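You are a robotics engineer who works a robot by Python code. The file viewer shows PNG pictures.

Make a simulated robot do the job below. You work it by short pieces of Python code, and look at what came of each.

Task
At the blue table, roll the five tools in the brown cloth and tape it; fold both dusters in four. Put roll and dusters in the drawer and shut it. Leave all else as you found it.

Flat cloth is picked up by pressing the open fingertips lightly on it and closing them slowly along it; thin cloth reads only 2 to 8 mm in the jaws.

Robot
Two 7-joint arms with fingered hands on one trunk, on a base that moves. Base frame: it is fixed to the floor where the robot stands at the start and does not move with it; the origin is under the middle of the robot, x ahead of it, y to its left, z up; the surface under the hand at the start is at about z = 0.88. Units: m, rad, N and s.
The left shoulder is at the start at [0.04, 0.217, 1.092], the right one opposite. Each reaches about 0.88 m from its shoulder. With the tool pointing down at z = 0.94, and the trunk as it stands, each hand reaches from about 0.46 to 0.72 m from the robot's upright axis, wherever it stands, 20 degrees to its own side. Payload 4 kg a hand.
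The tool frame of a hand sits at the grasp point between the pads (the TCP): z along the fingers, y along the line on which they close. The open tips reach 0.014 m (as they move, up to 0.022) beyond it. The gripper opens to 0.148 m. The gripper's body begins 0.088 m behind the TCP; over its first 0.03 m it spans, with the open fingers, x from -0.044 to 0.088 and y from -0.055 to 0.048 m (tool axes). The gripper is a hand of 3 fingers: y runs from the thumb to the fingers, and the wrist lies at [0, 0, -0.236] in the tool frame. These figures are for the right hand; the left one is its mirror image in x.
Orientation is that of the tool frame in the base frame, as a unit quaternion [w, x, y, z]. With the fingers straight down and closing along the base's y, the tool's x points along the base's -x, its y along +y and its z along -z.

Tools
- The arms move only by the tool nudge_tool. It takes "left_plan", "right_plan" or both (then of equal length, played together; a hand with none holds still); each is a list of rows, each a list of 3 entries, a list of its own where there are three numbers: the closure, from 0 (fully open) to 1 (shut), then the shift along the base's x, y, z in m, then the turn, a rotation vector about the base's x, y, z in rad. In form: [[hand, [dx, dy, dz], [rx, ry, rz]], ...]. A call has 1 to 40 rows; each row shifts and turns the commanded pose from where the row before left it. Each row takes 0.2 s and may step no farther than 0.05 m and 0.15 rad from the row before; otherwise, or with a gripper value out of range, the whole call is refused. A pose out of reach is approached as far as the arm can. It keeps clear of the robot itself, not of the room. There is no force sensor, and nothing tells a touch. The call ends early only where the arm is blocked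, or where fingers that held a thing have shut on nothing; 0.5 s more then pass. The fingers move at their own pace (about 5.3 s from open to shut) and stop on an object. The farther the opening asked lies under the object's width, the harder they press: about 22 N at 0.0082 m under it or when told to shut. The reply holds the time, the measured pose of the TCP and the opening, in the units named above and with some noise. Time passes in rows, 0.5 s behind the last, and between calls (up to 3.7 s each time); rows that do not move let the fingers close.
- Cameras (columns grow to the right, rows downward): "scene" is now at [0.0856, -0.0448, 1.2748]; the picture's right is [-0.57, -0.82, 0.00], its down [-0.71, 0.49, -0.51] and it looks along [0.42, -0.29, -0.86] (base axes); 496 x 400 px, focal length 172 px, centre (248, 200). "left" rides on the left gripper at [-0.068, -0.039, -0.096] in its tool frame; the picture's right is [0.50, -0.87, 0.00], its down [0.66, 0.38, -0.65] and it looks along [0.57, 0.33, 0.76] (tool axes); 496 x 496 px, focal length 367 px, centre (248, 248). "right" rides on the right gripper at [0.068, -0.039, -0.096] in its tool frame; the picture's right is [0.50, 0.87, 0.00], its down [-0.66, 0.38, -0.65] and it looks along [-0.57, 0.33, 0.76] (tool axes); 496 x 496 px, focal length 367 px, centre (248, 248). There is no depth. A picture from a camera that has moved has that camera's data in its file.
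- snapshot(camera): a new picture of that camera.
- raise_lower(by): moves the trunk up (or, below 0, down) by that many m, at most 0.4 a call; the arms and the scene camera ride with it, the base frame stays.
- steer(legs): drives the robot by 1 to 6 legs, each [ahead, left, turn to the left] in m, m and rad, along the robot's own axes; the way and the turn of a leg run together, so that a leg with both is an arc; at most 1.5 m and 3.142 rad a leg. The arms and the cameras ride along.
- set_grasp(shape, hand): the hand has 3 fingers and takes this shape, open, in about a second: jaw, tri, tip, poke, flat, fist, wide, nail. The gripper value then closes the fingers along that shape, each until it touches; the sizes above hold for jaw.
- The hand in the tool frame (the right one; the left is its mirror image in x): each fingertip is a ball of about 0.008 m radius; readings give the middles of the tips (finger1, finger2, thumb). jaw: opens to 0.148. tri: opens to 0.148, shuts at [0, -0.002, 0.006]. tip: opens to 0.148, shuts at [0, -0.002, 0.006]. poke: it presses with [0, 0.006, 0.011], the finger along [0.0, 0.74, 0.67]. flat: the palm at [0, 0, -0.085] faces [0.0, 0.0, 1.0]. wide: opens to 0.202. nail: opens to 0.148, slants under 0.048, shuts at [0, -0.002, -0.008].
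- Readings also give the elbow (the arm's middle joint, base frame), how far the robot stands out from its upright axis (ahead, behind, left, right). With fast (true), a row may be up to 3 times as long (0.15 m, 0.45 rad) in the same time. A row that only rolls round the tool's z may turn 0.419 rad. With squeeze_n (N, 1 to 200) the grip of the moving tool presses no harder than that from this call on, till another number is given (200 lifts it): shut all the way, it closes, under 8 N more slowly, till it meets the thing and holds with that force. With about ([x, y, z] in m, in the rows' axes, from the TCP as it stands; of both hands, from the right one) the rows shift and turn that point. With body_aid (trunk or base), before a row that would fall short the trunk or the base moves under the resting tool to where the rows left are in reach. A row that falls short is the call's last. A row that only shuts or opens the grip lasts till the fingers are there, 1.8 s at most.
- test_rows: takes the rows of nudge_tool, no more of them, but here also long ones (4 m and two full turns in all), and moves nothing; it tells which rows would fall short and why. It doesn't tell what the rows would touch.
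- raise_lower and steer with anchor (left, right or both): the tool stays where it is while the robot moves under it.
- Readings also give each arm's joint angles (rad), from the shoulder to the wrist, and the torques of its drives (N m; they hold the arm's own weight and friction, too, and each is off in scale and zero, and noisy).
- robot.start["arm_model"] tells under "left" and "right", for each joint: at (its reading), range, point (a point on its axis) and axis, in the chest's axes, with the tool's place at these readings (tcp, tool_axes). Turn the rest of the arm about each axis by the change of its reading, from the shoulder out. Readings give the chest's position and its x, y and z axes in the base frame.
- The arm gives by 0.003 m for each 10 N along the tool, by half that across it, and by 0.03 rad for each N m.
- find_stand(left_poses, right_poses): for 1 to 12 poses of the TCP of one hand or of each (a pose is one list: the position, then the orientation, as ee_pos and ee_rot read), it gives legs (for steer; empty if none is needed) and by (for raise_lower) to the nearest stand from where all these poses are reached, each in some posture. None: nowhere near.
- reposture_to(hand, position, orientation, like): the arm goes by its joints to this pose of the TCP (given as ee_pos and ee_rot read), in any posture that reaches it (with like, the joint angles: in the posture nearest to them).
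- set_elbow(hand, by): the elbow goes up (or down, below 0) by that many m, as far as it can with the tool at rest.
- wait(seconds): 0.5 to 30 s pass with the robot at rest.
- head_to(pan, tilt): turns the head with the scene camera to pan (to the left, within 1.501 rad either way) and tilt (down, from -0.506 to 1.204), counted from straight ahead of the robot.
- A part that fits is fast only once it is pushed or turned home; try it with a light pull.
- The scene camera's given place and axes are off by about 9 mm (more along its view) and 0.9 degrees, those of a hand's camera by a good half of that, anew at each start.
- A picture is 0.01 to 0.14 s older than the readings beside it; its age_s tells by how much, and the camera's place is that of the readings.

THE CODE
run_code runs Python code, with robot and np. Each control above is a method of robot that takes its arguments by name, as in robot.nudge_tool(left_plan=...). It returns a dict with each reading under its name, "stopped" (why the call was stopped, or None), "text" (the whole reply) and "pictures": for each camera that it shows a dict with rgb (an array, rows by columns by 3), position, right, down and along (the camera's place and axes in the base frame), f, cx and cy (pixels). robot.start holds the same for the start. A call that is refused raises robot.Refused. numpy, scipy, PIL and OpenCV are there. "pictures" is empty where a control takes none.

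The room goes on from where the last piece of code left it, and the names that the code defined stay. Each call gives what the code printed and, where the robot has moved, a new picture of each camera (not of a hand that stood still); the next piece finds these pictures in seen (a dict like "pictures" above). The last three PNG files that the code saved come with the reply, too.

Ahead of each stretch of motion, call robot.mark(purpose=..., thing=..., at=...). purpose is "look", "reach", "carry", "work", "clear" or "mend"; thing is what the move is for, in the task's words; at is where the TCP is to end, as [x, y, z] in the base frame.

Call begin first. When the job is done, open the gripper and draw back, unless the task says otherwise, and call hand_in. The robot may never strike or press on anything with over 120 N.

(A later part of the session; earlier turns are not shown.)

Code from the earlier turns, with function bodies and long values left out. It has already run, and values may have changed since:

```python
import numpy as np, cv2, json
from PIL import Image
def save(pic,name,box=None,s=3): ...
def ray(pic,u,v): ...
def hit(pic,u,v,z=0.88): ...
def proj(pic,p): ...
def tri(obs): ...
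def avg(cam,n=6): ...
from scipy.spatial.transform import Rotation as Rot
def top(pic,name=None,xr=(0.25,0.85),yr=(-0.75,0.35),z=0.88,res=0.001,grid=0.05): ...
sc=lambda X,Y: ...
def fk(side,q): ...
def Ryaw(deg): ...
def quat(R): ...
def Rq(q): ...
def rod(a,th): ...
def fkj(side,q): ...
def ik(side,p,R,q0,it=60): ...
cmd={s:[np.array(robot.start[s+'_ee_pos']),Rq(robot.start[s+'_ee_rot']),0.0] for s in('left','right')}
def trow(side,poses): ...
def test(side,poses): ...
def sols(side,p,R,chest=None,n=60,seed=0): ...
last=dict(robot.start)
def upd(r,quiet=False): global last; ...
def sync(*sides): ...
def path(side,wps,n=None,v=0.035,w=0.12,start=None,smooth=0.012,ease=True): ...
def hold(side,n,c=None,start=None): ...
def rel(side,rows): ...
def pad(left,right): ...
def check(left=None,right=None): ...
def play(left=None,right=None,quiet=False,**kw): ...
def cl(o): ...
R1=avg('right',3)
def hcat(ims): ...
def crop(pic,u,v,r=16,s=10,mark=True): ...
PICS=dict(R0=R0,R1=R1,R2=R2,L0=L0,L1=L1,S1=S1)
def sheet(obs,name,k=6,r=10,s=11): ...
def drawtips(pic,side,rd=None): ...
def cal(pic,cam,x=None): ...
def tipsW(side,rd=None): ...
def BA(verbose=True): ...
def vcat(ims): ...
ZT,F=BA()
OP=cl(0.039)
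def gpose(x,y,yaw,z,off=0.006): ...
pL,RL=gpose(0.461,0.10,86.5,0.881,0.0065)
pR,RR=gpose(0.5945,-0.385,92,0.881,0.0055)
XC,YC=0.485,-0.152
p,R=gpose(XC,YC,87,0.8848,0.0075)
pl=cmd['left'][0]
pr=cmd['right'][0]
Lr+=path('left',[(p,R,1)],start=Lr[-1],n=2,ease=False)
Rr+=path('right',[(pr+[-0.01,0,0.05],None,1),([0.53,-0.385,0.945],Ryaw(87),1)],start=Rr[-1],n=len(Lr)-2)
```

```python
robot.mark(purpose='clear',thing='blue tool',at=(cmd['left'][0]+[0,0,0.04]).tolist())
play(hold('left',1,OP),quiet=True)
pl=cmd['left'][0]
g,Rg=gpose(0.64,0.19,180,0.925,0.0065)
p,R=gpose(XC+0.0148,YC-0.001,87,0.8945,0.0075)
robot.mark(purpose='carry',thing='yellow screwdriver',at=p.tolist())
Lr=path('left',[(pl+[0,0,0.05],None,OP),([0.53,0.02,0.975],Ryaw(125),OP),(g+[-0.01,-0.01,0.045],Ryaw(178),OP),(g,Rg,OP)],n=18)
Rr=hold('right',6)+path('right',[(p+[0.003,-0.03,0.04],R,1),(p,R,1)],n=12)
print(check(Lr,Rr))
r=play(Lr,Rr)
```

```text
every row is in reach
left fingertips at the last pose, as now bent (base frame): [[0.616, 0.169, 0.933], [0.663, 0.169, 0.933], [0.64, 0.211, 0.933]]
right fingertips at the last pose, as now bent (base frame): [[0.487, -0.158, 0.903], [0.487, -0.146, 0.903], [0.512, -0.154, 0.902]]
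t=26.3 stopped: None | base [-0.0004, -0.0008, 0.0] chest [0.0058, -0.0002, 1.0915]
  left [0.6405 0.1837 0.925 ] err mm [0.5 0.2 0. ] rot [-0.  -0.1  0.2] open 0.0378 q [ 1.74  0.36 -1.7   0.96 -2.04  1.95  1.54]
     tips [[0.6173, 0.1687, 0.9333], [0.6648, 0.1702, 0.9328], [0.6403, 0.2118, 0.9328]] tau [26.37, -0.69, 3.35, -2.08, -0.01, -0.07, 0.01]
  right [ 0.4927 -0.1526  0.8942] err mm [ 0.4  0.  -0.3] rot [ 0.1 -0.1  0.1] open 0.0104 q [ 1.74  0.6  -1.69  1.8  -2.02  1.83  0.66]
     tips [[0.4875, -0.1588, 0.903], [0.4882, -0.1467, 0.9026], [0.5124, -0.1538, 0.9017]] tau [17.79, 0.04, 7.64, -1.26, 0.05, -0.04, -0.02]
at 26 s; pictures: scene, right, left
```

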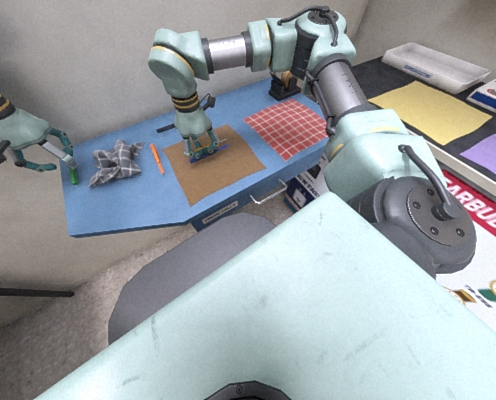

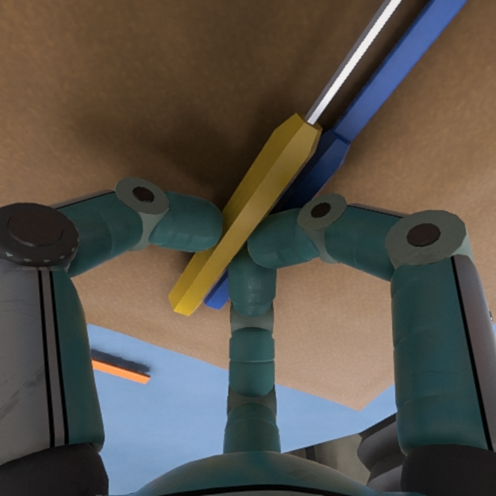

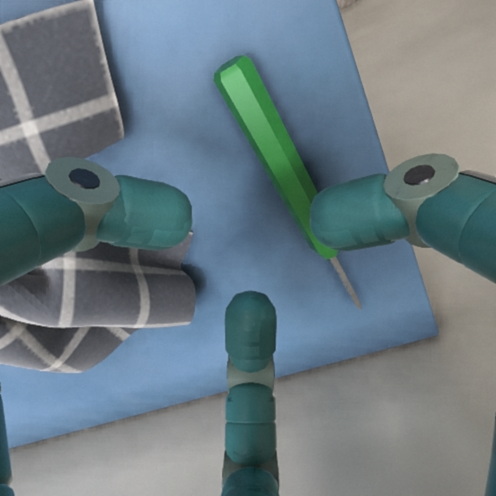

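```python
def shot(cam,name=None,n=3):
    p=avg(cam,n)
    if name: PICS[name]=p
    return cal(p,cam)
L2=shot('left','L2');R3=shot('right','R3');S2=shot('scene','S2',6)
a=top(L2,None,xr=(0.53,0.76),yr=(0.08,0.25),z=ZT+0.012,res=0.0003,grid=0.01)
b=top(R3,None,xr=(0.45,0.53),yr=(-0.27,-0.08),z=ZT+0.0135,res=0.0003,grid=0.01)
Image.fromarray(hcat([a,b])).save('a.png')
top(S2,'b.png',xr=(0.42,0.78),yr=(-0.25,0.25),z=ZT+0.006,res=0.0005,grid=0.02)
```

```text
at 26 s; pictures: a.png, b.png
```

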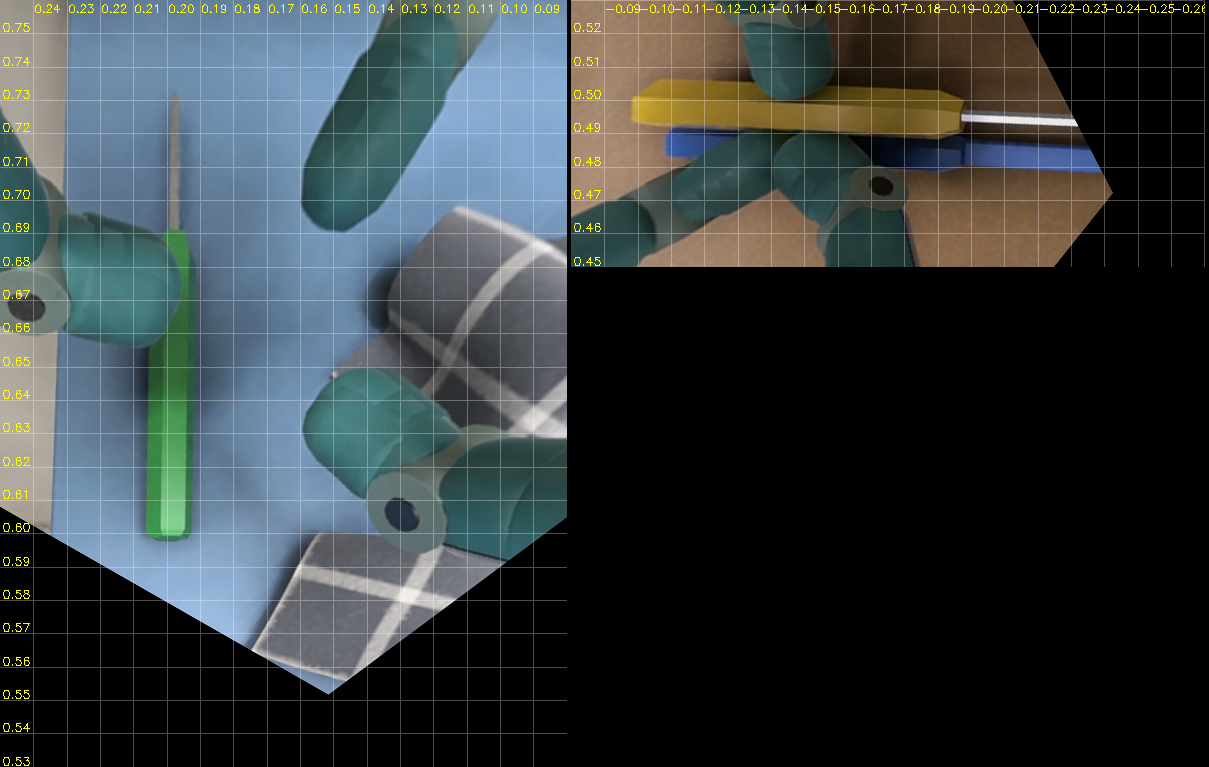

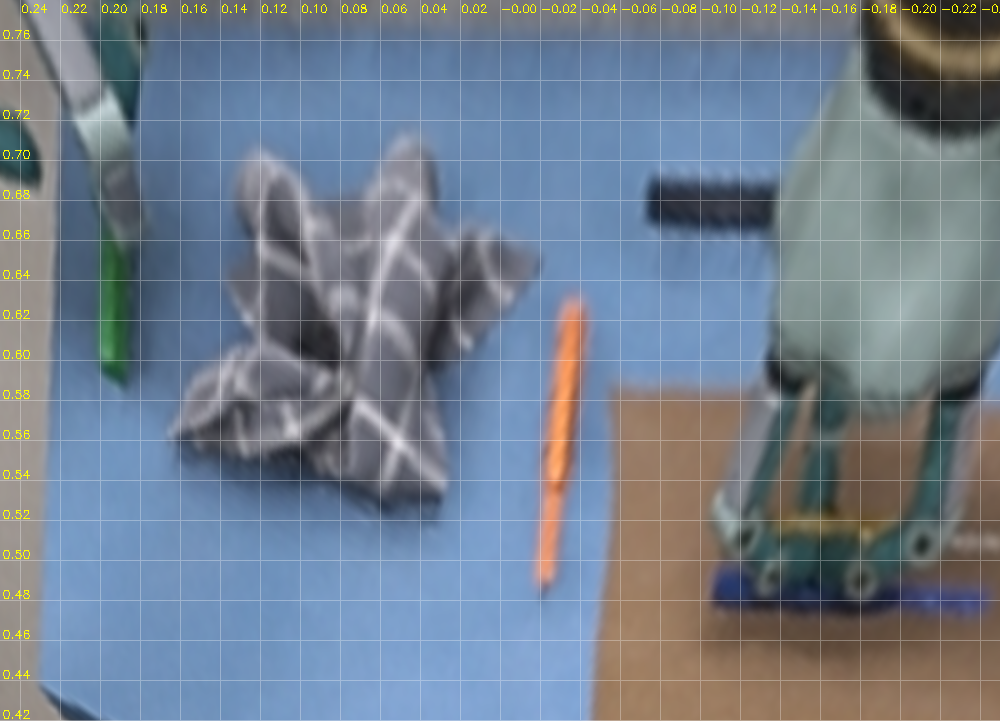

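```python
robot.mark(purpose='clear',thing='yellow screwdriver',at=(cmd['right'][0]+[0,0,0.03]).tolist())
play(right=hold('right',1,OP),quiet=True)
pr=cmd['right'][0]
g,Rg=gpose(0.645,0.198,179.5,0.880,0.0065)
b,Rb=gpose(0.677,-0.12,87,0.915,0.0065)
robot.mark(purpose='reach',thing='green screwdriver and brush',at=g.tolist())
Rr=path('right',[(pr+[0.005,0,0.04],None,OP),(b+[-0.03,0,0.025],Rb,OP),(b,Rb,OP)],n=10)
Lr=path('left',[(g+[0,0,0.025],Rg,OP),(g,Rg,OP)],n=10,smooth=0.004)
print(check(Lr,Rr+[(b-[0,0,0.035],Rb,OP)]))
r=play(Lr,Rr)
R4=shot('right','R4')
top(R4,'a.png',xr=(0.63,0.72),yr=(-0.24,-0.04),z=ZT+0.012,res=0.0002,grid=0.01)
```

```text
every row is in reach
left fingertips at the last pose, as now bent (base frame): [[0.621, 0.177, 0.888], [0.669, 0.177, 0.888], [0.645, 0.219, 0.888]]
right fingertips at the last pose, as now bent (base frame): [[0.655, -0.143, 0.889], [0.659, -0.095, 0.888], [0.697, -0.121, 0.888]]
t=30.4 stopped: None | base [-0.0004, -0.0008, 0.0] chest [0.0063, 0.0005, 1.0915]
  left [0.6451 0.1924 0.8796] err mm [ 0.2  0.9 -0.4] rot [0.  0.  0.2] open 0.0382 q [ 1.67  0.37 -1.7   0.96 -2.05  1.87  1.55]
     tips [[0.6218, 0.1776, 0.8879], [0.6693, 0.1787, 0.8874], [0.6452, 0.2205, 0.8874]] tau [25.36, -1.17, 3.87, -1.26, -0.03, -0.1, -0.01]
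  right [ 0.6737 -0.119   0.9152] err mm [3.2 0.7 0.2] rot [ 0.2 -0.   0.1] open 0.0385 q [ 1.73  0.06 -1.83  0.52 -1.9   1.92 -0.14]
     tips [[0.6588, -0.1424, 0.9243], [0.6624, -0.0943, 0.9235], [0.6998, -0.1208, 0.9225]] tau [22.61, 0.21, 3.72, -2.19, 0.14, 0.09, 0.0]
at 30 s; pictures: scene, right, left, a.png
```

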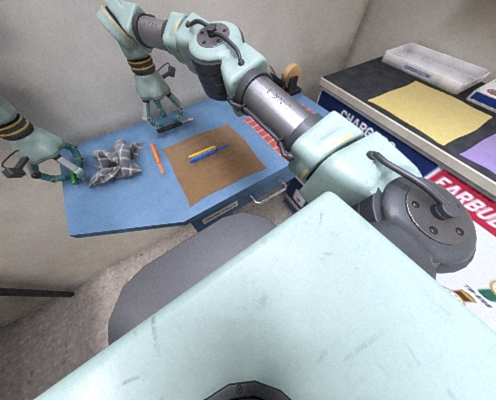

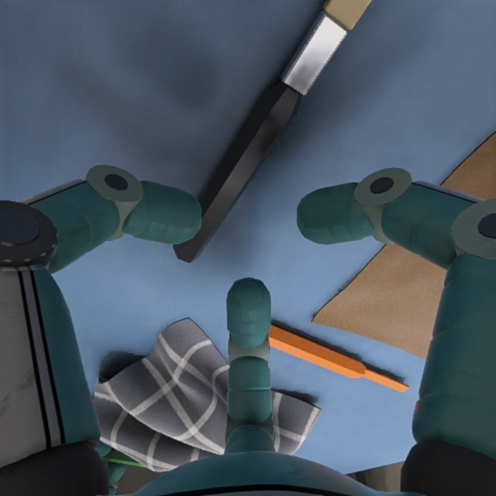

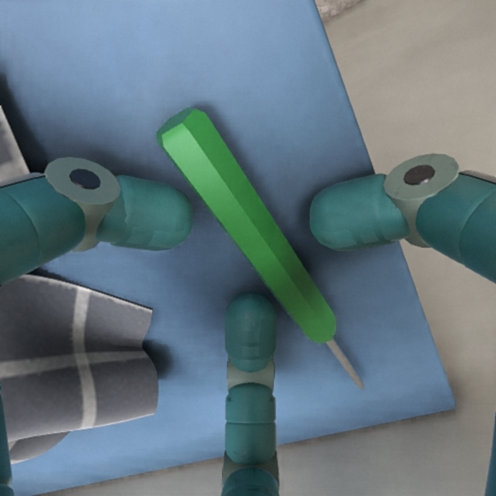

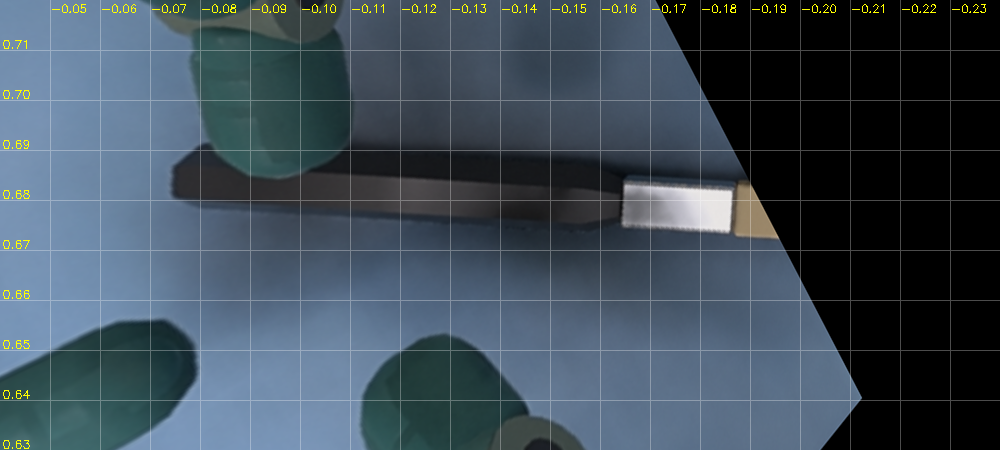

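```python
sync()
b,Rb=gpose(0.6812,-0.122,87.3,0.880,0.0065)
Rr=path('right',[(b+[0,0,0.02],Rb,OP),(b,Rb,OP)],n=6,smooth=0.003)
play(right=Rr+hold('right',1,None,Rr[-1]),quiet=True)
print(last['right_ee_pos'],b)
r=play(hold('left',1,1.0),hold('right',1,1.0),squeeze_n=8)
```

```text
[0.6745, -0.1216, 0.8799] [ 0.6747 -0.1217  0.88  ]
t=34.3 stopped: None | base [-0.0004, -0.0008, 0.0] chest [0.0061, 0.0006, 1.0915]
  left [0.6451 0.1918 0.8796] err mm [ 0.  -0.6  0. ] rot [-0.  -0.1  0. ] open 0.0115 q [ 1.67  0.37 -1.7   0.96 -2.05  1.87  1.55]
     tips [[0.6388, 0.1867, 0.8873], [0.6524, 0.187, 0.8876], [0.6452, 0.2116, 0.8868]] tau [26.27, 0.25, 3.47, -1.58, 0.12, 0.02, -0.02]
  right [ 0.6742 -0.1217  0.8802] err mm [-0.5 -0.   0.2] rot [ 0.1 -0.1 -0.2] open 0.0108 q [ 1.67  0.09 -1.81  0.56 -1.91  1.85 -0.08]
     tips [[0.669, -0.1273, 0.8891], [0.6702, -0.1156, 0.8891], [0.6938, -0.123, 0.8875]] tau [21.96, 0.84, 3.86, -1.12, 0.08, 0.12, 0.06]
at 34 s; pictures: scene, right, left
```

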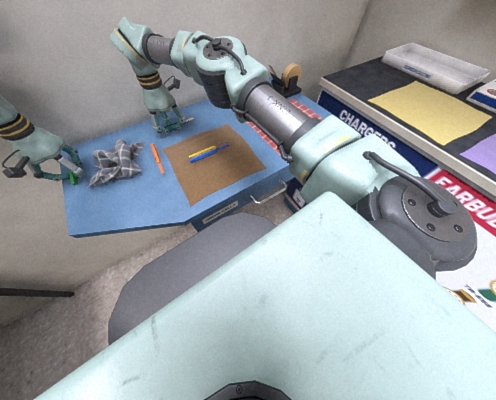

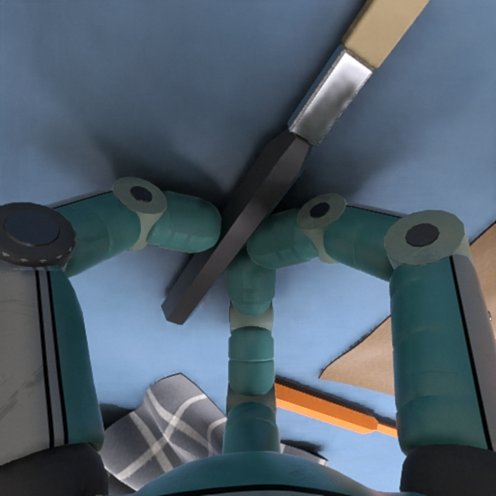

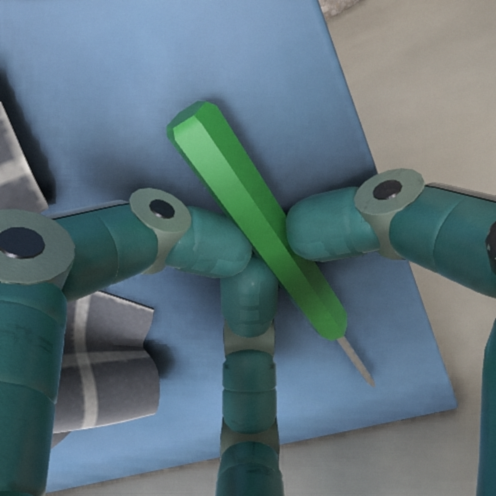

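```python
sync()
pl=cmd['left'][0]; pr=cmd['right'][0]
p,R=gpose(XC-0.0148,YC-0.002,87,0.8945,0.0072)
robot.mark(purpose='carry',thing='brush',at=p.tolist())
Rr=path('right',[(pr+[0,0,0.016],None,1)],n=2,ease=False)
Rr+=path('right',[(pr+[-0.025,0,0.055],None,1),(p+[0.015,0,0.04],R,1),(p,R,1)],start=Rr[-1],n=11)
Lr=path('left',[(pl+[0,0,0.016],None,1)],n=2,ease=False)
Lr+=path('left',[(pl+[-0.005,0,0.075],Ryaw(170),1),([0.54,0.14,0.965],Ryaw(112),1)],start=Lr[-1],n=11)
print(check(Lr,Rr))
r=play(Lr,Rr)
R5=shot('right','R5')
top(R5,'a.png',xr=(0.44,0.54),yr=(-0.27,-0.07),z=ZT+0.0135,res=0.0002,grid=0.01)
```

```text
every row is in reach
left fingertips at the last pose, as now bent (base frame): [[0.532, 0.144, 0.973], [0.538, 0.131, 0.973], [0.558, 0.147, 0.973]]
right fingertips at the last pose, as now bent (base frame): [[0.455, -0.16, 0.903], [0.457, -0.148, 0.902], [0.48, -0.156, 0.901]]
t=37.8 stopped: None | base [-0.0004, -0.0008, 0.0] chest [0.0054, -0.0002, 1.0918]
  left [0.5394 0.1392 0.9652] err mm [-0.6 -0.8  0.2] rot [ 0.  -0.2  0.2] open 0.0108 q [ 1.87  0.48 -1.69  1.52 -1.96  1.96  0.77]
     tips [[0.5319, 0.1437, 0.974], [0.5375, 0.1302, 0.9739], [0.5577, 0.1467, 0.9725]] tau [23.08, -0.99, 4.15, -2.84, -0.05, -0.05, -0.18]
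  right [ 0.4604 -0.155   0.8938] err mm [-2.6 -1.4 -0.7] rot [-0.2  0.3  0.1] open 0.0101 q [ 1.76  0.64 -1.7   1.93 -2.    1.82  0.75]
     tips [[0.4558, -0.161, 0.9022], [0.4565, -0.1489, 0.9027], [0.4801, -0.1563, 0.901]] tau [17.47, -0.31, 7.83, -1.11, 0.11, 0.05, 0.01]
at 38 s; pictures: scene, right, left, a.png
```

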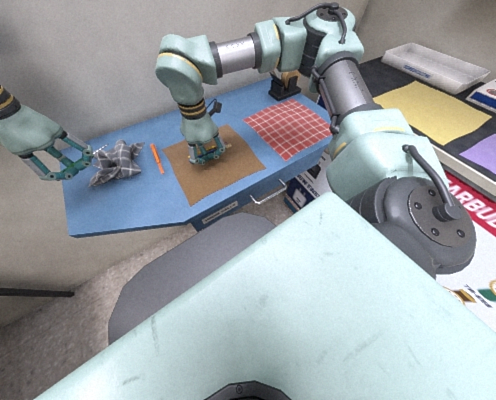

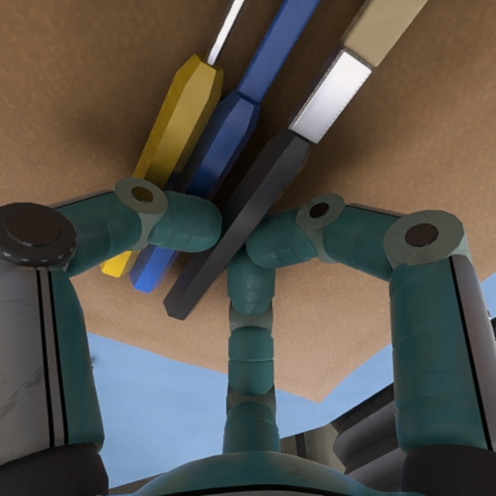

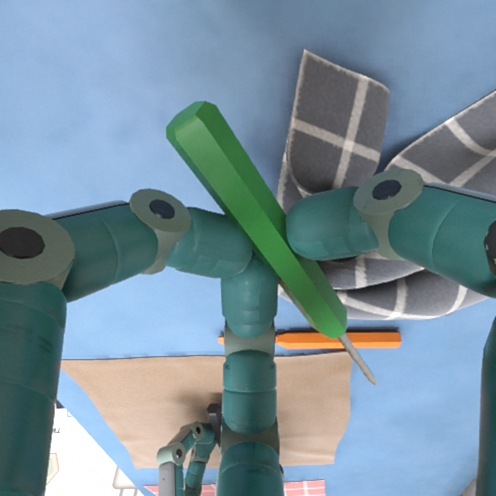

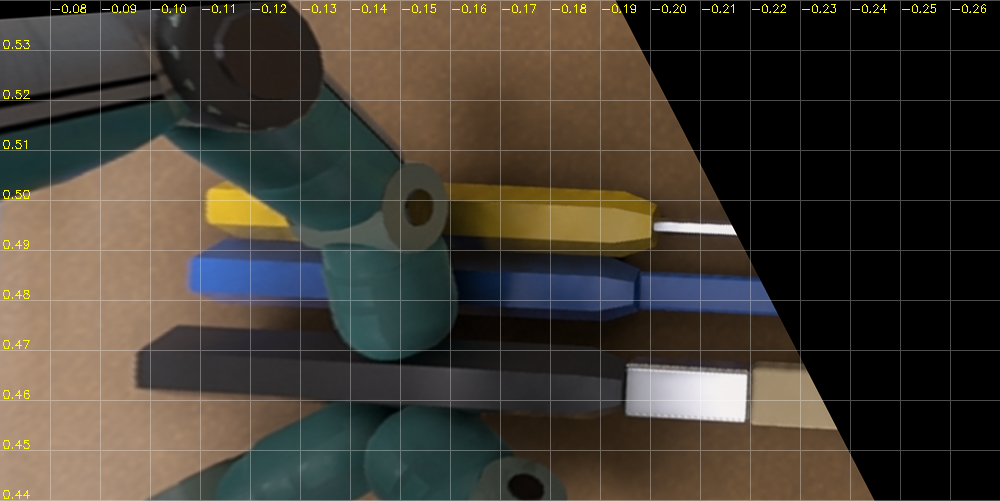

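```python
robot.mark(purpose='clear',thing='brush',at=[0.54,-0.37,0.96])
play(right=hold('right',1,OP),quiet=True)
pr=cmd['right'][0]
p,R=gpose(0.4895,-0.154,87,0.8955,0.0075)
robot.mark(purpose='carry',thing='green screwdriver',at=p.tolist())
Rr=path('right',[(pr+[0,-0.005,0.05],None,OP),([0.54,-0.37,0.96],None,OP)],n=10)
Lr=hold('left',3)+path('left',[(p+[0.005,0.03,0.05],R,1),(p,R,1)],n=12)
print(check(Lr,Rr))
r=play(Lr,Rr)
L3=shot('left','L3')
top(L3,'a.png',xr=(0.44,0.54),yr=(-0.27,-0.07),z=ZT+0.0135,res=0.0002,grid=0.01)
```

```text
every row is in reach
left fingertips at the last pose, as now bent (base frame): [[0.477, -0.147, 0.904], [0.477, -0.161, 0.904], [0.502, -0.155, 0.903]]
right fingertips at the last pose, as now bent (base frame): [[0.522, -0.394, 0.967], [0.525, -0.346, 0.967], [0.565, -0.372, 0.967]]
t=43.2 stopped: None | base [-0.0004, -0.0008, 0.0] chest [0.0053, -0.0025, 1.0918]
  left [ 0.4819 -0.1538  0.8957] err mm [-0.1 -0.2  0.2] rot [ 0.1 -0.1  0.1] open 0.0108 q [ 1.73 -0.2  -1.68  1.16 -1.95  1.82  0.73]
     tips [[0.4771, -0.1466, 0.9045], [0.4764, -0.1611, 0.9044], [0.5017, -0.1548, 0.9029]] tau [23.59, 1.31, 4.17, -2.11, -0.05, -0.05, -0.03]
  right [ 0.5378 -0.371   0.9594] err mm [-2.2 -1.  -0.6] rot [-0.1  0.1  0.1] open 0.0374 q [ 1.97  0.88 -1.89  1.44 -1.97  1.96 -0.07]
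     tips [[0.523, -0.3949, 0.9669], [0.5253, -0.3462, 0.9678], [0.5661, -0.3725, 0.9671]] tau [16.94, -4.26, 7.63, -1.85, 0.09, 0.05, 0.04]
at 43 s; pictures: scene, right, left, a.png
```

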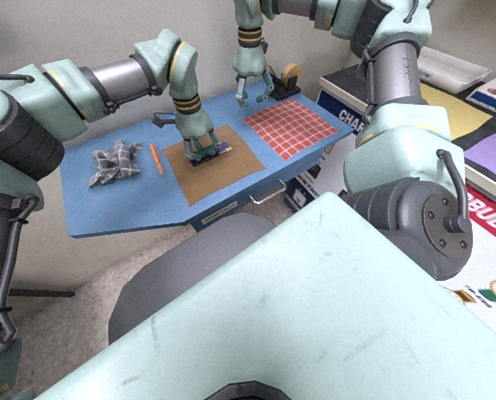

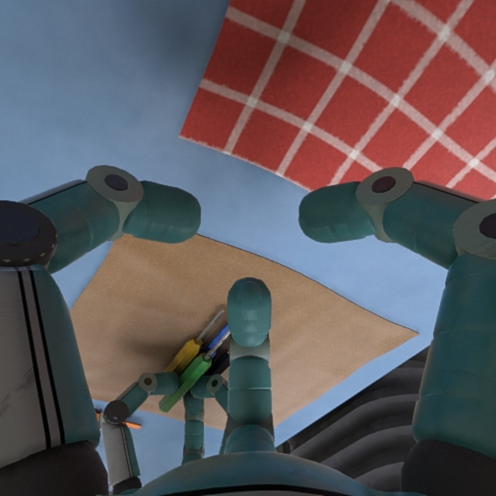

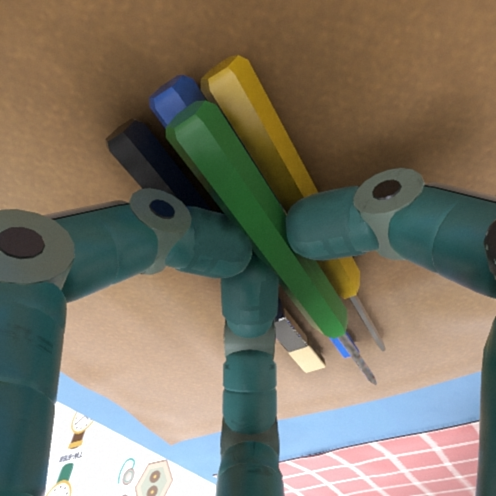

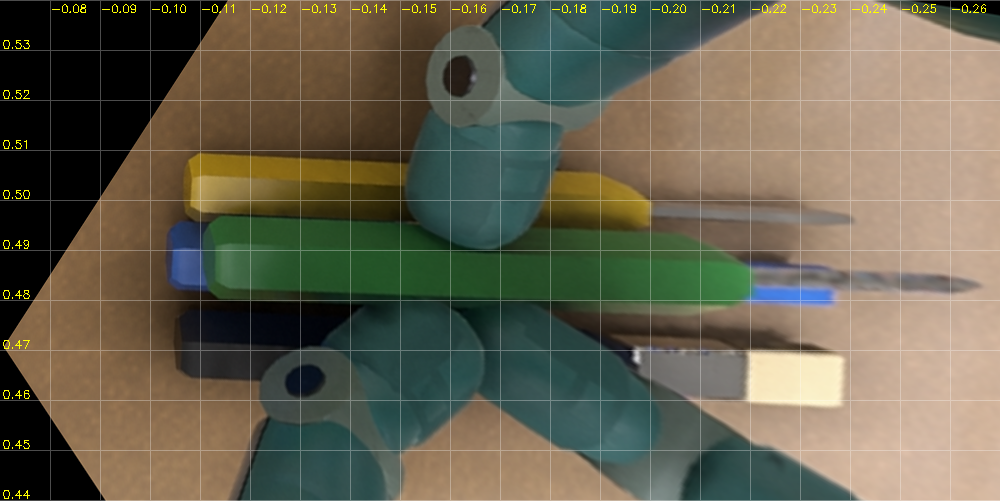

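```python
sync('left')
p=cmd['left'][0]+[0.0025,0,-0.001]
play([(p,cmd['left'][1],1.0),(p,cmd['left'][1],1.0),(p,cmd['left'][1],OP)],quiet=True)
o,Ro=gpose(0.58,-0.031,-6,0.915,0.0065)
robot.mark(purpose='reach',thing='orange tool',at=(o-[0,0,0.035]).tolist())
Lr=path('left',[(p+[0,0,0.025],None,OP),(p+[0.03,0.04,0.055],Ryaw(50),OP),(o+[0,0,0.02],Ro,OP),(o,Ro,OP)],w=0.17,smooth=0.008)
print(len(Lr),max(np.linalg.norm(x[2]) for x in rel('left',Lr)))
if max(np.linalg.norm(x[2]) for x in rel('left',Lr))>0.149:
    Lr=path('left',[(p+[0,0,0.025],None,OP),(p+[0.03,0.04,0.055],Ryaw(50),OP),(o+[0,0,0.02],Ro,OP),(o,Ro,OP)],w=0.145,smooth=0.008)
print(len(Lr),check(Lr))
r=play(Lr)
L4=shot('left','L4')
top(L4,'a.png',xr=(0.44,0.68),yr=(-0.27,0.05),z=ZT+0.012,res=0.0003,grid=0.01)
```

```text
15 0.15359850924311602
17 every row is in reach
left fingertips at the last pose, as now bent (base frame): [[0.606, -0.013, 0.923], [0.558, -0.008, 0.923], [0.578, -0.053, 0.923]]
t=48.5 stopped: None | base [-0.0004, -0.0008, 0.0] chest [0.0057, -0.0019, 1.0902]
  left [ 0.5805 -0.0247  0.9151] err mm [-0.2 -0.2  0.1] rot [ 0.   0.1 -0.2] open 0.0385 q [ 1.81  0.01 -1.82  1.04 -1.8   1.79 -1.25]
     tips [[0.6056, -0.0138, 0.9231], [0.5584, -0.008, 0.9234], [0.5782, -0.0528, 0.9229]] tau [24.66, 1.5, 4.02, -2.55, 0.0, -0.14, -0.03]
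  right [ 0.5376 -0.371   0.9588] err mm [-2.4 -1.  -1.2] rot [-0.1  0.1  0.1] open 0.0374 q [ 1.97  0.88 -1.89  1.44 -1.97  1.96 -0.07]
     tips [[0.5228, -0.3949, 0.9663], [0.5251, -0.3462, 0.9672], [0.5659, -0.3725, 0.9665]] tau [17.19, -4.14, 7.51, -1.68, 0.07, 0.04, 0.04]
at 49 s; pictures: scene, left, a.png
```

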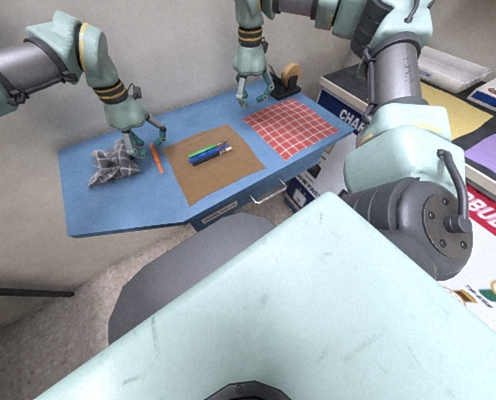

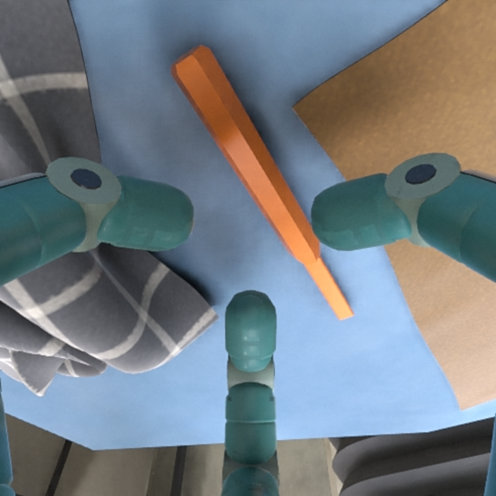

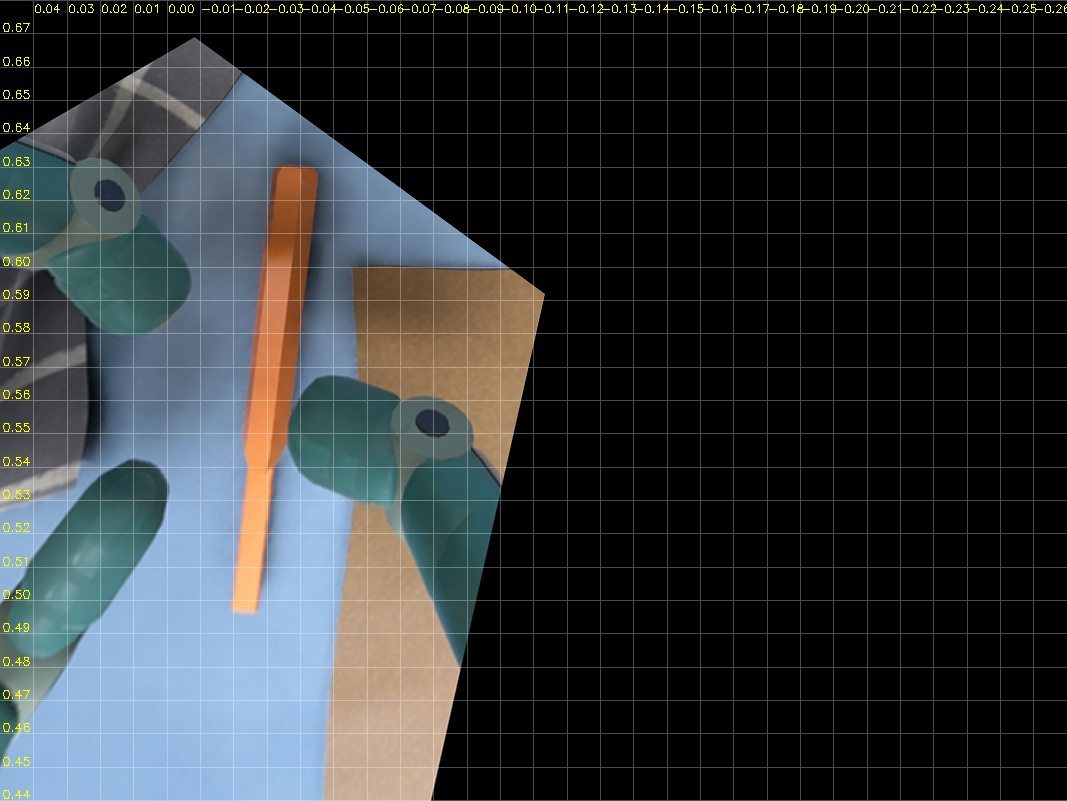

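```python
sync('left')
o,Ro=gpose(0.583,-0.0315,-6.5,0.8805,0.0068)
Lr=path('left',[(o,Ro,OP)],n=5)
play(Lr+[Lr[-1],(o,Ro,1.0)],quiet=True,squeeze_n=8)
print(last['left_opening'],last['left_ee_pos'])
p,R=gpose(0.4768,-0.153,87,0.9065,0.0075)
robot.mark(purpose='carry',thing='orange tool',at=p.tolist())
Lr=path('left',[(o+[0,0,0.016],None,1)],n=2,ease=False)
Lr+=path('left',[(o+[-0.01,-0.01,0.055],Ryaw(5),1),(p+[0.003,0.005,0.03],Ryaw(85),1),(p,R,1)],start=Lr[-1],w=0.145,smooth=0.008)
print(len(Lr),check(Lr))
if last['left_opening']>0.007: r=play(Lr)
L5=shot('left','L5')
top(L5,'a.png',xr=(0.44,0.54),yr=(-0.27,-0.07),z=ZT+0.0135,res=0.0002,grid=0.01)
```

```text
0.0097 [0.5843, -0.0247, 0.8813]
18 every row is in reach
left fingertips at the last pose, as now bent (base frame): [[0.465, -0.146, 0.914], [0.464, -0.158, 0.914], [0.489, -0.154, 0.914]]
t=56.1 stopped: None | base [-0.0004, -0.0008, 0.0] chest [0.0052, -0.0025, 1.0911]
  left [ 0.469  -0.1528  0.906 ] err mm [-0.3 -0.2 -0.5] rot [-0.  -0.3  0. ] open 0.0086 q [ 1.74 -0.19 -1.64  1.23 -1.97  1.85  0.77]
     tips [[0.4642, -0.1464, 0.9137], [0.4635, -0.1583, 0.9143], [0.4878, -0.1538, 0.9137]] tau [21.81, 2.18, 4.42, -2.14, -0.07, -0.02, 0.0]
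  right [ 0.5375 -0.3709  0.9588] err mm [-2.5 -0.9 -1.2] rot [-0.1  0.1  0.1] open 0.0374 q [ 1.97  0.88 -1.89  1.44 -1.97  1.96 -0.07]
     tips [[0.5227, -0.3948, 0.9663], [0.525, -0.3461, 0.9672], [0.5658, -0.3724, 0.9665]] tau [17.14, -3.46, 7.51, -1.7, 0.08, 0.0, 0.02]
at 56 s; pictures: scene, left, a.png
```

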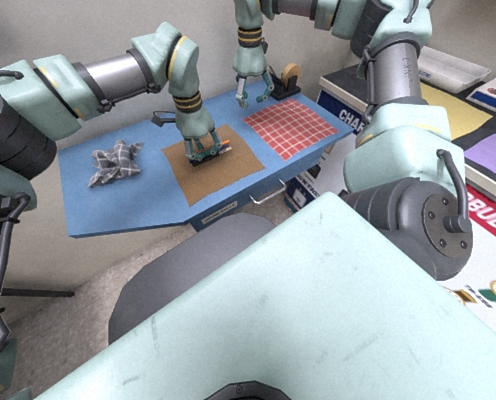

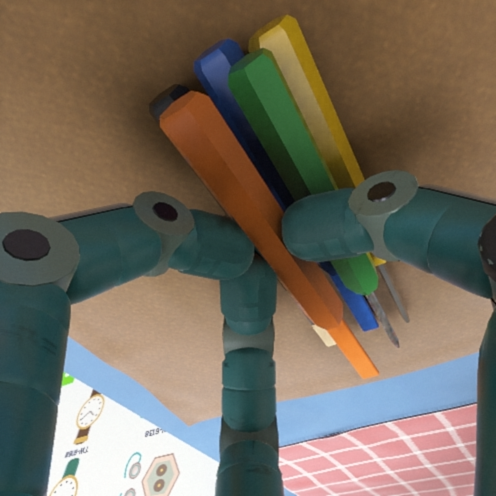

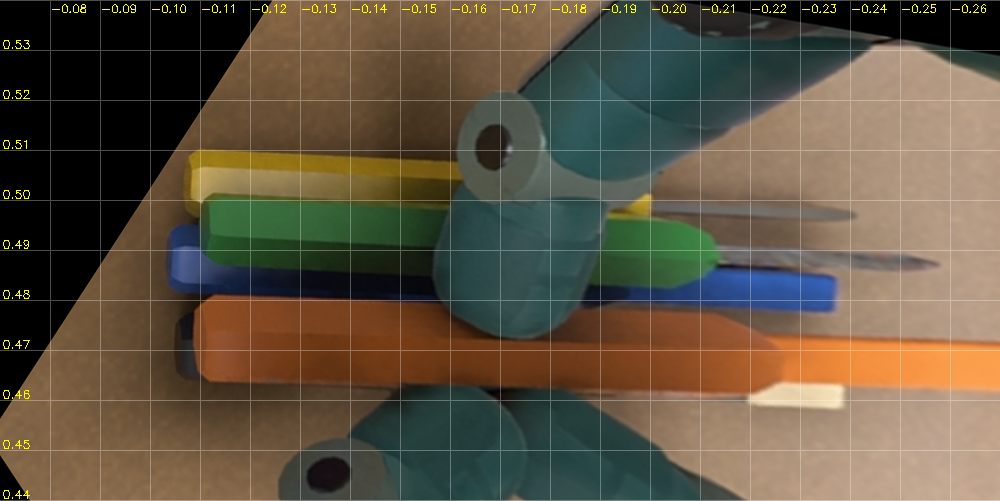

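```python
sync('left')
p=cmd['left'][0]+[0.0005,0,-0.002]; R=cmd['left'][1]
play([(p,R,1.0),(p,R,1.0),(p,R,OP)],quiet=True)
robot.mark(purpose='reach',thing='far edge of the brown cloth',at=[0.565,-0.075,0.895])
sync()
Lr=path('left',[(p+[0,0,0.03],None,OP),([0.555,-0.07,0.96],Ryaw(87),OP)],n=7)
r=play(Lr)
L6=shot('left','L6'); R6=shot('right','R6')
top(cal(R1,'right'),'a.png',xr=(0.31,0.62),yr=(-0.33,-0.02),z=ZT+0.001,res=0.0003,grid=0)
top(L6,'b.png',xr=(0.31,0.62),yr=(-0.33,-0.02),z=ZT+0.008,res=0.0004,grid=0.02)
```

```text
t=59.6 stopped: None | base [-0.0004, -0.0008, 0.0] chest [0.0054, -0.0023, 1.0911]
  left [ 0.5555 -0.0699  0.9607] err mm [0.5 0.1 0.7] rot [ 0.3  0.3 -0.1] open 0.0389 q [ 1.85 -0.08 -1.71  1.   -1.88  1.94  0.37]
     tips [[0.5433, -0.0453, 0.9689], [0.5402, -0.0919, 0.9693], [0.5819, -0.0712, 0.9682]] tau [24.93, 1.74, 3.48, -2.38, -0.05, -0.02, -0.06]
  right [ 0.5374 -0.3712  0.9587] err mm [-0.1 -0.2  0. ] rot [0. 0. 0.] open 0.0374 q [ 1.97  0.88 -1.89  1.44 -1.97  1.96 -0.07]
     tips [[0.5226, -0.3951, 0.9662], [0.5249, -0.3464, 0.9671], [0.5657, -0.3727, 0.9664]] tau [16.96, -3.61, 7.53, -1.74, 0.08, 0.01, 0.05]
at 60 s; pictures: scene, left, a.png, b.png
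```

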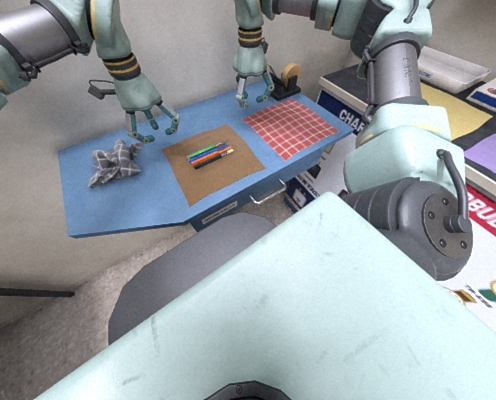

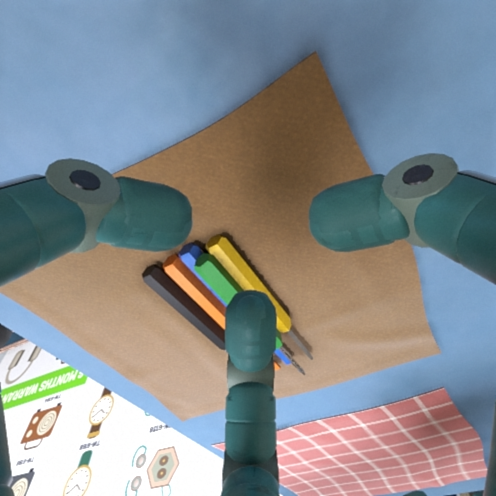

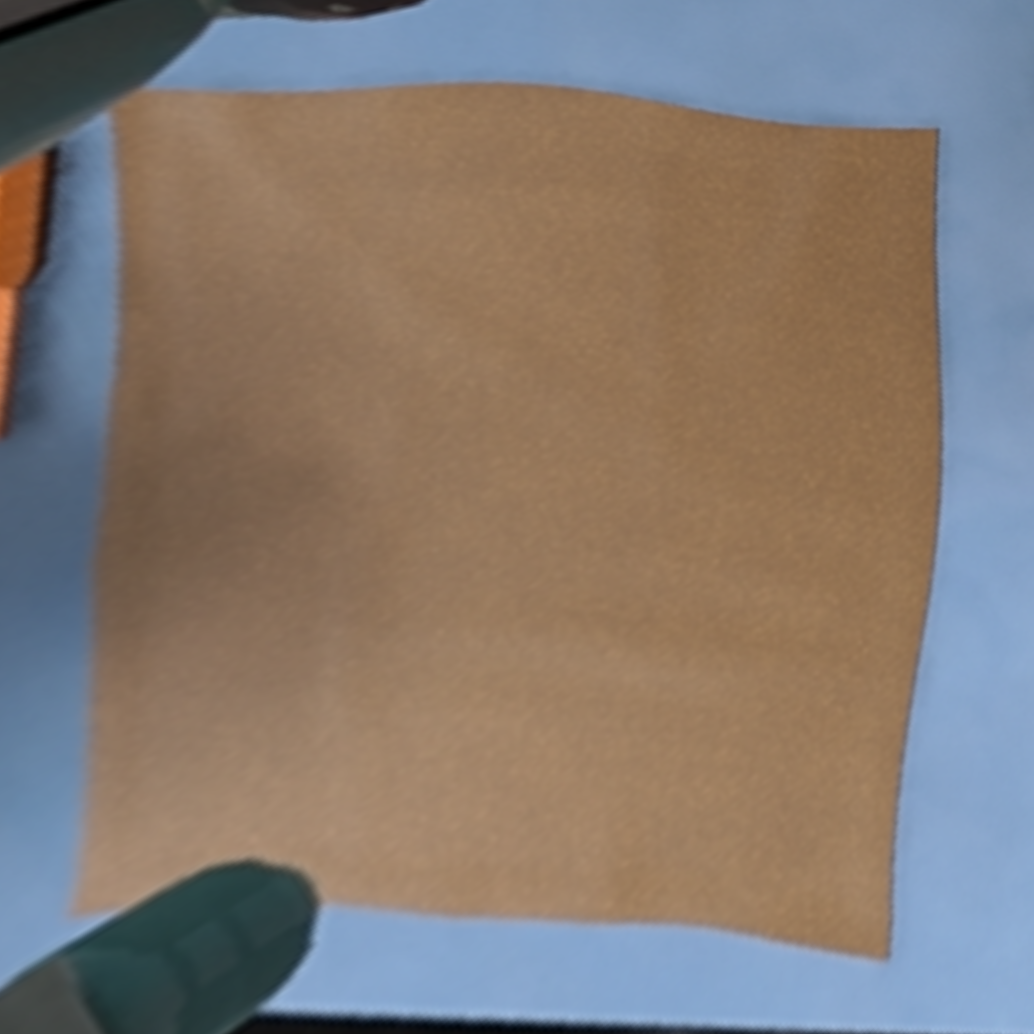

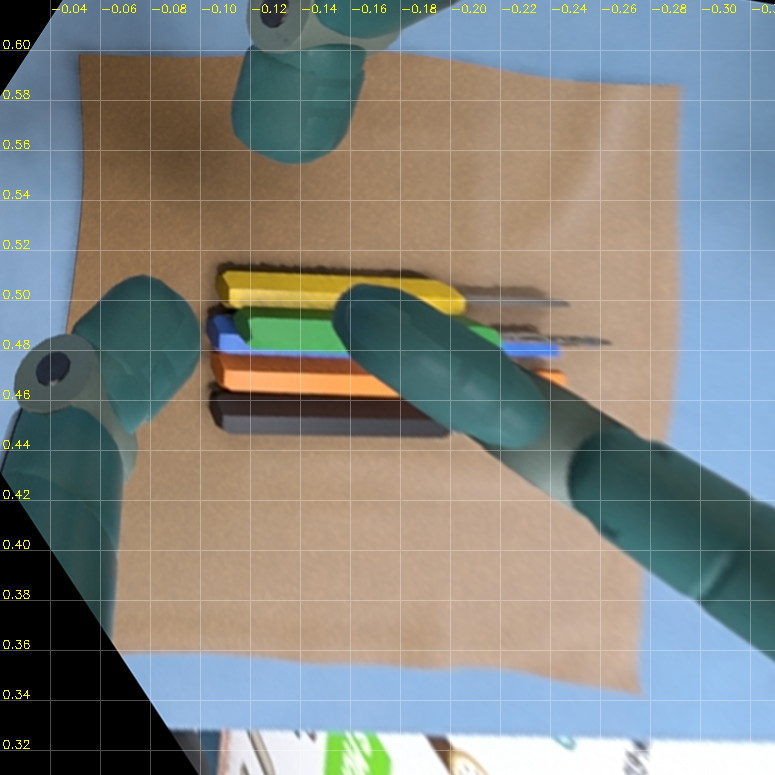

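```python
def Rt(yaw,tilt=0,side=0):
    # tilt>0: fingers point away from the robot (about the closing-normal horizontal axis of heading yaw-90); side>0: fingers point to +y
    h=np.radians(yaw-90); ax=np.array([np.sin(h),-np.cos(h),0]); fx=np.array([np.cos(h),np.sin(h),0])
    return Rot.from_rotvec(fx*np.radians(side)).as_matrix()@Rot.from_rotvec(ax*np.radians(tilt)).as_matrix()@Ryaw(yaw)
print(Rt(90,60)[:,2],Rt(90,0,-45)[:,2])
def short(t): return ' | '.join(l for l in t.split('\n') if 'fingertips' not in l)
for bx,by in[(-0.05,-0.17),(-0.08,-0.17),(-0.05,-0.08),(-0.08,-0.05)]:
    o=np.array([bx,by,0]); print('base',bx,by)
    print('  flapR',short(test('right',[(np.array(p)-o,Ryaw(87)) for p in([0.565,-0.28,0.96],[0.565,-0.28,0.893],[0.44,-0.275,0.90],[0.355,-0.265,0.893])])))
    print('  flapL',short(test('left',[(np.array(p)-o,Ryaw(87)) for p in([0.575,-0.075,0.96],[0.575,-0.075,0.893],[0.44,-0.07,0.90],[0.365,-0.06,0.893])])))
    for s in('left','right'):
        other='right' if s=='left' else 'left'
        ps=[(np.array([0.48,-0.152,0.96])-o,Rt(87,0)),(np.array([0.48,-0.152,0.9])-o,Rt(87,-20))]+[(np.array([0.48-0.0005*t,-0.152,0.9+0.0002*t])-o,Rt(87,t)) for t in(0,20,40,55,70,80)]
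        away=[(np.array([0.5,0.33 if other=='left' else -0.4,0.98]),Ryaw(87))]*len(ps)
        print('  G',s,short(robot.test_rows(**{s+'_plan':trow(s,ps),other+'_plan':trow(other,away)})['text']))
```

```text
[ 0.866  0.    -0.5  ] [ 0.     -0.7071 -0.7071]
base -0.05 -0.17
  flapR right hand would fall short: row 1, 2, 3, 4 (row 1: the arm would meet the other arm; short by 0.052 m and 0.0 rad; another posture of the arm reaches the last pose; with body_aid the robot looks for a place from which the rows are in reach)
  flapL every row is in reach
  G left left hand would fall short: row 7, 8 (row 7: joint 3, 5 at its end (1 is at the shoulder); short by 0.006 m and 0.209 rad; another posture of the arm reaches the last pose; with body_aid the robot looks for a place from which the rows are in reach)
  G right right hand would fall short: row 7, 8 (row 7: the arm would meet the robot's body; short by 0.002 m and 0.07 rad; another posture of the arm reaches the last pose; with body_aid the robot looks for a place from which the rows are in reach)
base -0.08 -0.17
  flapR right hand would fall short: row 1, 3, 4 (row 1: the arm would meet the other arm; short by 0.01 m and 0.0 rad; another posture of the arm reaches the last pose; with body_aid the robot looks for a place from which the rows are in reach)
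  flapL every row is in reach
  G left left hand would fall short: row 7, 8 (row 7: joint 3, 5 at its end (1 is at the shoulder); short by 0.006 m and 0.209 rad; another posture of the arm reaches the last pose; with body_aid the robot looks for a place from which the rows are in reach)
  G right right hand would fall short: row 8 (row 8: the arm would meet the robot's body; short by 0.007 m and 0.209 rad; another posture of the arm reaches the last pose; with body_aid the robot looks for a place from which the rows are in reach)
base -0.05 -0.08
  flapR every row is in reach
  flapL every row is in reach
  G left left hand would fall short: row 7, 8 (row 7: the arm would meet the robot's body; short by 0.003 m and 0.087 rad; another posture of the arm reaches the last pose; with body_aid the robot looks for a place from which the rows are in reach)
  G right right hand would fall short: row 7, 8 (row 7: joint 3, 5 at its end (1 is at the shoulder); short by 0.007 m and 0.244 rad; another posture of the arm reaches the last pose; with body_aid the robot looks for a place from which the rows are in reach)
base -0.08 -0.05
  flapR every row is in reach
  flapL left hand would fall short: row 1, 2 (row 1: the arm is stretched; short by 0.033 m and 0.0 rad; another posture of the arm reaches the last pose; with body_aid the robot looks for a place from which the rows are in reach)
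  G left left hand would fall short: row 2, 3, 7, 8 (row 2: joint 2 at its end (1 is at the shoulder); short by 0.032 m and 0.192 rad; another posture of the arm reaches the last pose; with body_aid the robot looks for a place from which the rows are in reach)
  G right right hand would fall short: row 7, 8 (row 7: joint 3, 5 at its end (1 is at the shoulder); short by 0.009 m and 0.297 rad; another posture of the arm reaches the last pose; with body_aid the robot looks for a place from which the rows are in reach)
at 60 s; pictures: scene
```

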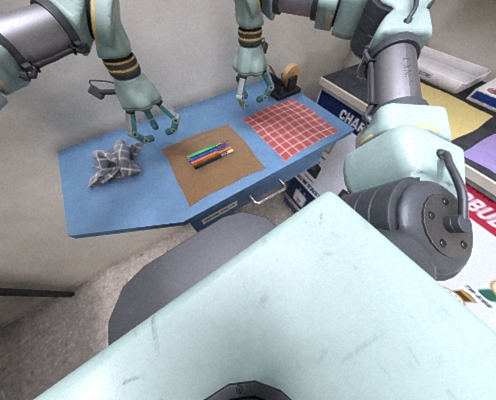

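```python
robot.mark(purpose='reach',thing='far edge of the brown cloth',at=[0.565,-0.075,0.895])
r=robot.steer(legs=[[-0.08,-0.17,0]],anchor='both'); upd(r)
for s in('left','right'):
    cmd[s][2]=0.0; r=robot.set_grasp(shape='jaw',hand=s); upd(r,True)
sync()
OC=cl(0.04)
Lr=path('left',[([0.566,-0.078,0.925],Ryaw(87),OC)],n=18)
Rr=path('right',[([0.557,-0.279,0.925],Ryaw(87),OC)],n=18)
print(check(Lr,Rr))
r=play(Lr,Rr,squeeze_n=200)
```

```text
t=64.1 stopped: None | base [-0.0804, -0.1694, 0.0] chest [-0.0734, -0.1698, 1.0911]
  left [ 0.556  -0.0698  0.9606] err mm [1.  0.2 0.6] rot [ 0.3  0.3 -0.1] open 0.0389 q [ 1.85  0.16 -1.83  0.86 -1.86  1.95 -0.03]
     tips [[0.5438, -0.0452, 0.9688], [0.5407, -0.0918, 0.9692], [0.5824, -0.0711, 0.9681]] tau [26.5, 0.7, 2.84, -3.11, 0.01, -0.13, -0.07]
  right [ 0.5378 -0.3703  0.9597] err mm [0.3 0.7 1. ] rot [-0.2  0.   0. ] open 0.0374 q [ 1.87  0.43 -1.81  1.1  -1.92  1.94  0.06]
     tips [[0.523, -0.3941, 0.9672], [0.5253, -0.3455, 0.968], [0.5661, -0.3718, 0.9674]] tau [21.55, -0.18, 6.62, -1.65, 0.03, 0.0, 0.08]
every row is in reach
left fingertips at the last pose, as now bent (base frame): [[0.528, -0.006, 0.919], [0.521, -0.148, 0.919], [0.647, -0.083, 0.919]]
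right fingertips at the last pose, as now bent (base frame): [[0.512, -0.348, 0.919], [0.52, -0.207, 0.919], [0.638, -0.283, 0.919]]
t=73.0 stopped: None | base [-0.0804, -0.1693, 0.0] chest [-0.0734, -0.1696, 1.0911]
  left [ 0.5655 -0.0789  0.9249] err mm [-0.5 -0.9 -0.1] rot [-0.  -0.2 -0.1] open 0.0403 q [ 1.78  0.13 -1.82  0.81 -1.87  1.88 -0.  ]
     tips [[0.553, -0.0544, 0.9192], [0.5502, -0.1021, 0.9192], [0.5931, -0.0801, 0.9184]] tau [27.07, -0.02, 2.92, -3.32, 0.04, -0.04, -0.06]
  right [ 0.5566 -0.2791  0.9247] err mm [-0.4 -0.1 -0.3] rot [ 0.2 -0.1  0.1] open 0.0392 q [ 1.78  0.21 -1.78  0.93 -1.91  1.88  0.14]
     tips [[0.5413, -0.3026, 0.9186], [0.5435, -0.2539, 0.919], [0.5849, -0.2808, 0.9187]] tau [22.67, 0.8, 6.06, -1.59, 0.05, 0.05, 0.08]
at 73 s; pictures: scene, right, left
```

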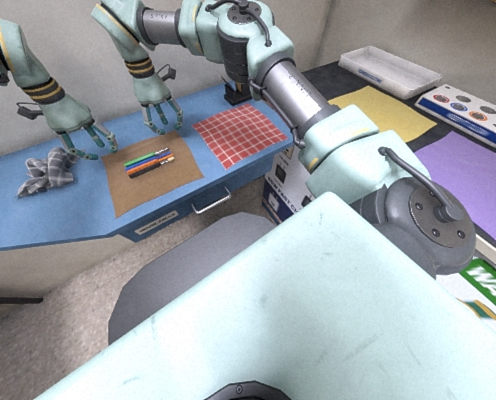

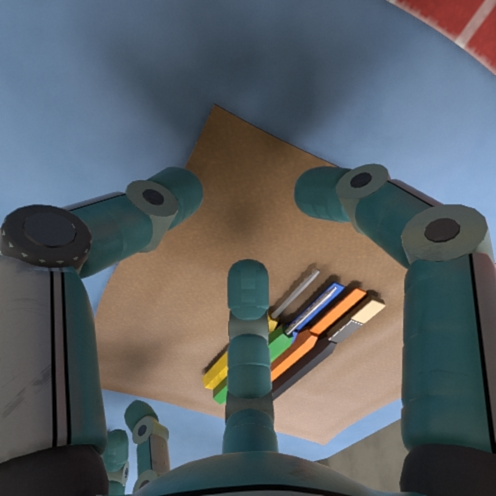

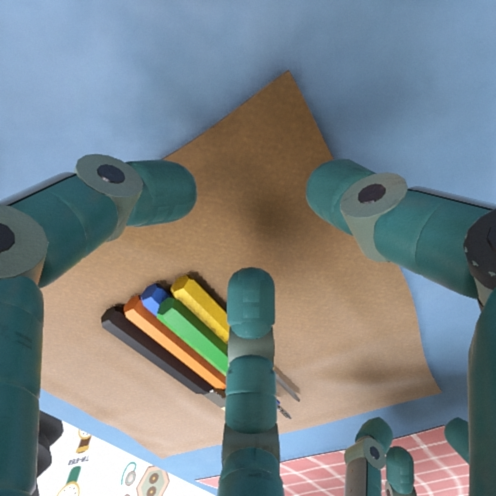

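```python
L7=shot('left','L7'); R7=shot('right','R7'); S3=shot('scene','S3',5)
def overlay_top(pic,xr,yr,z,res,grid=0.01,pts=()):
    im=top(pic,None,xr=xr,yr=yr,z=z,res=res,grid=grid)
    for p in pts: cv2.circle(im,(int((yr[1]-p[1])/res),int((xr[1]-p[0])/res)),int(0.008/res),(255,0,0),1)
    return im
a=overlay_top(L7,(0.43,0.62),(-0.22,-0.02),ZT+0.001,0.0003,pts=tipsW('left'))
b=overlay_top(R7,(0.43,0.62),(-0.34,-0.14),ZT+0.001,0.0003,pts=tipsW('right'))
Image.fromarray(hcat([a,b])).save('a.png')
print(hit(L7,289,70,ZT+0.001),hit(R7,215,103,ZT+0.001),F['bFL'],F['bFR'])
```

```text
[ 0.5978 -0.0533  0.8804] [ 0.5819 -0.301   0.8804] [ 0.5924 -0.0553  0.8804] [ 0.5815 -0.3018  0.8801]
at 73 s; pictures: a.png
```

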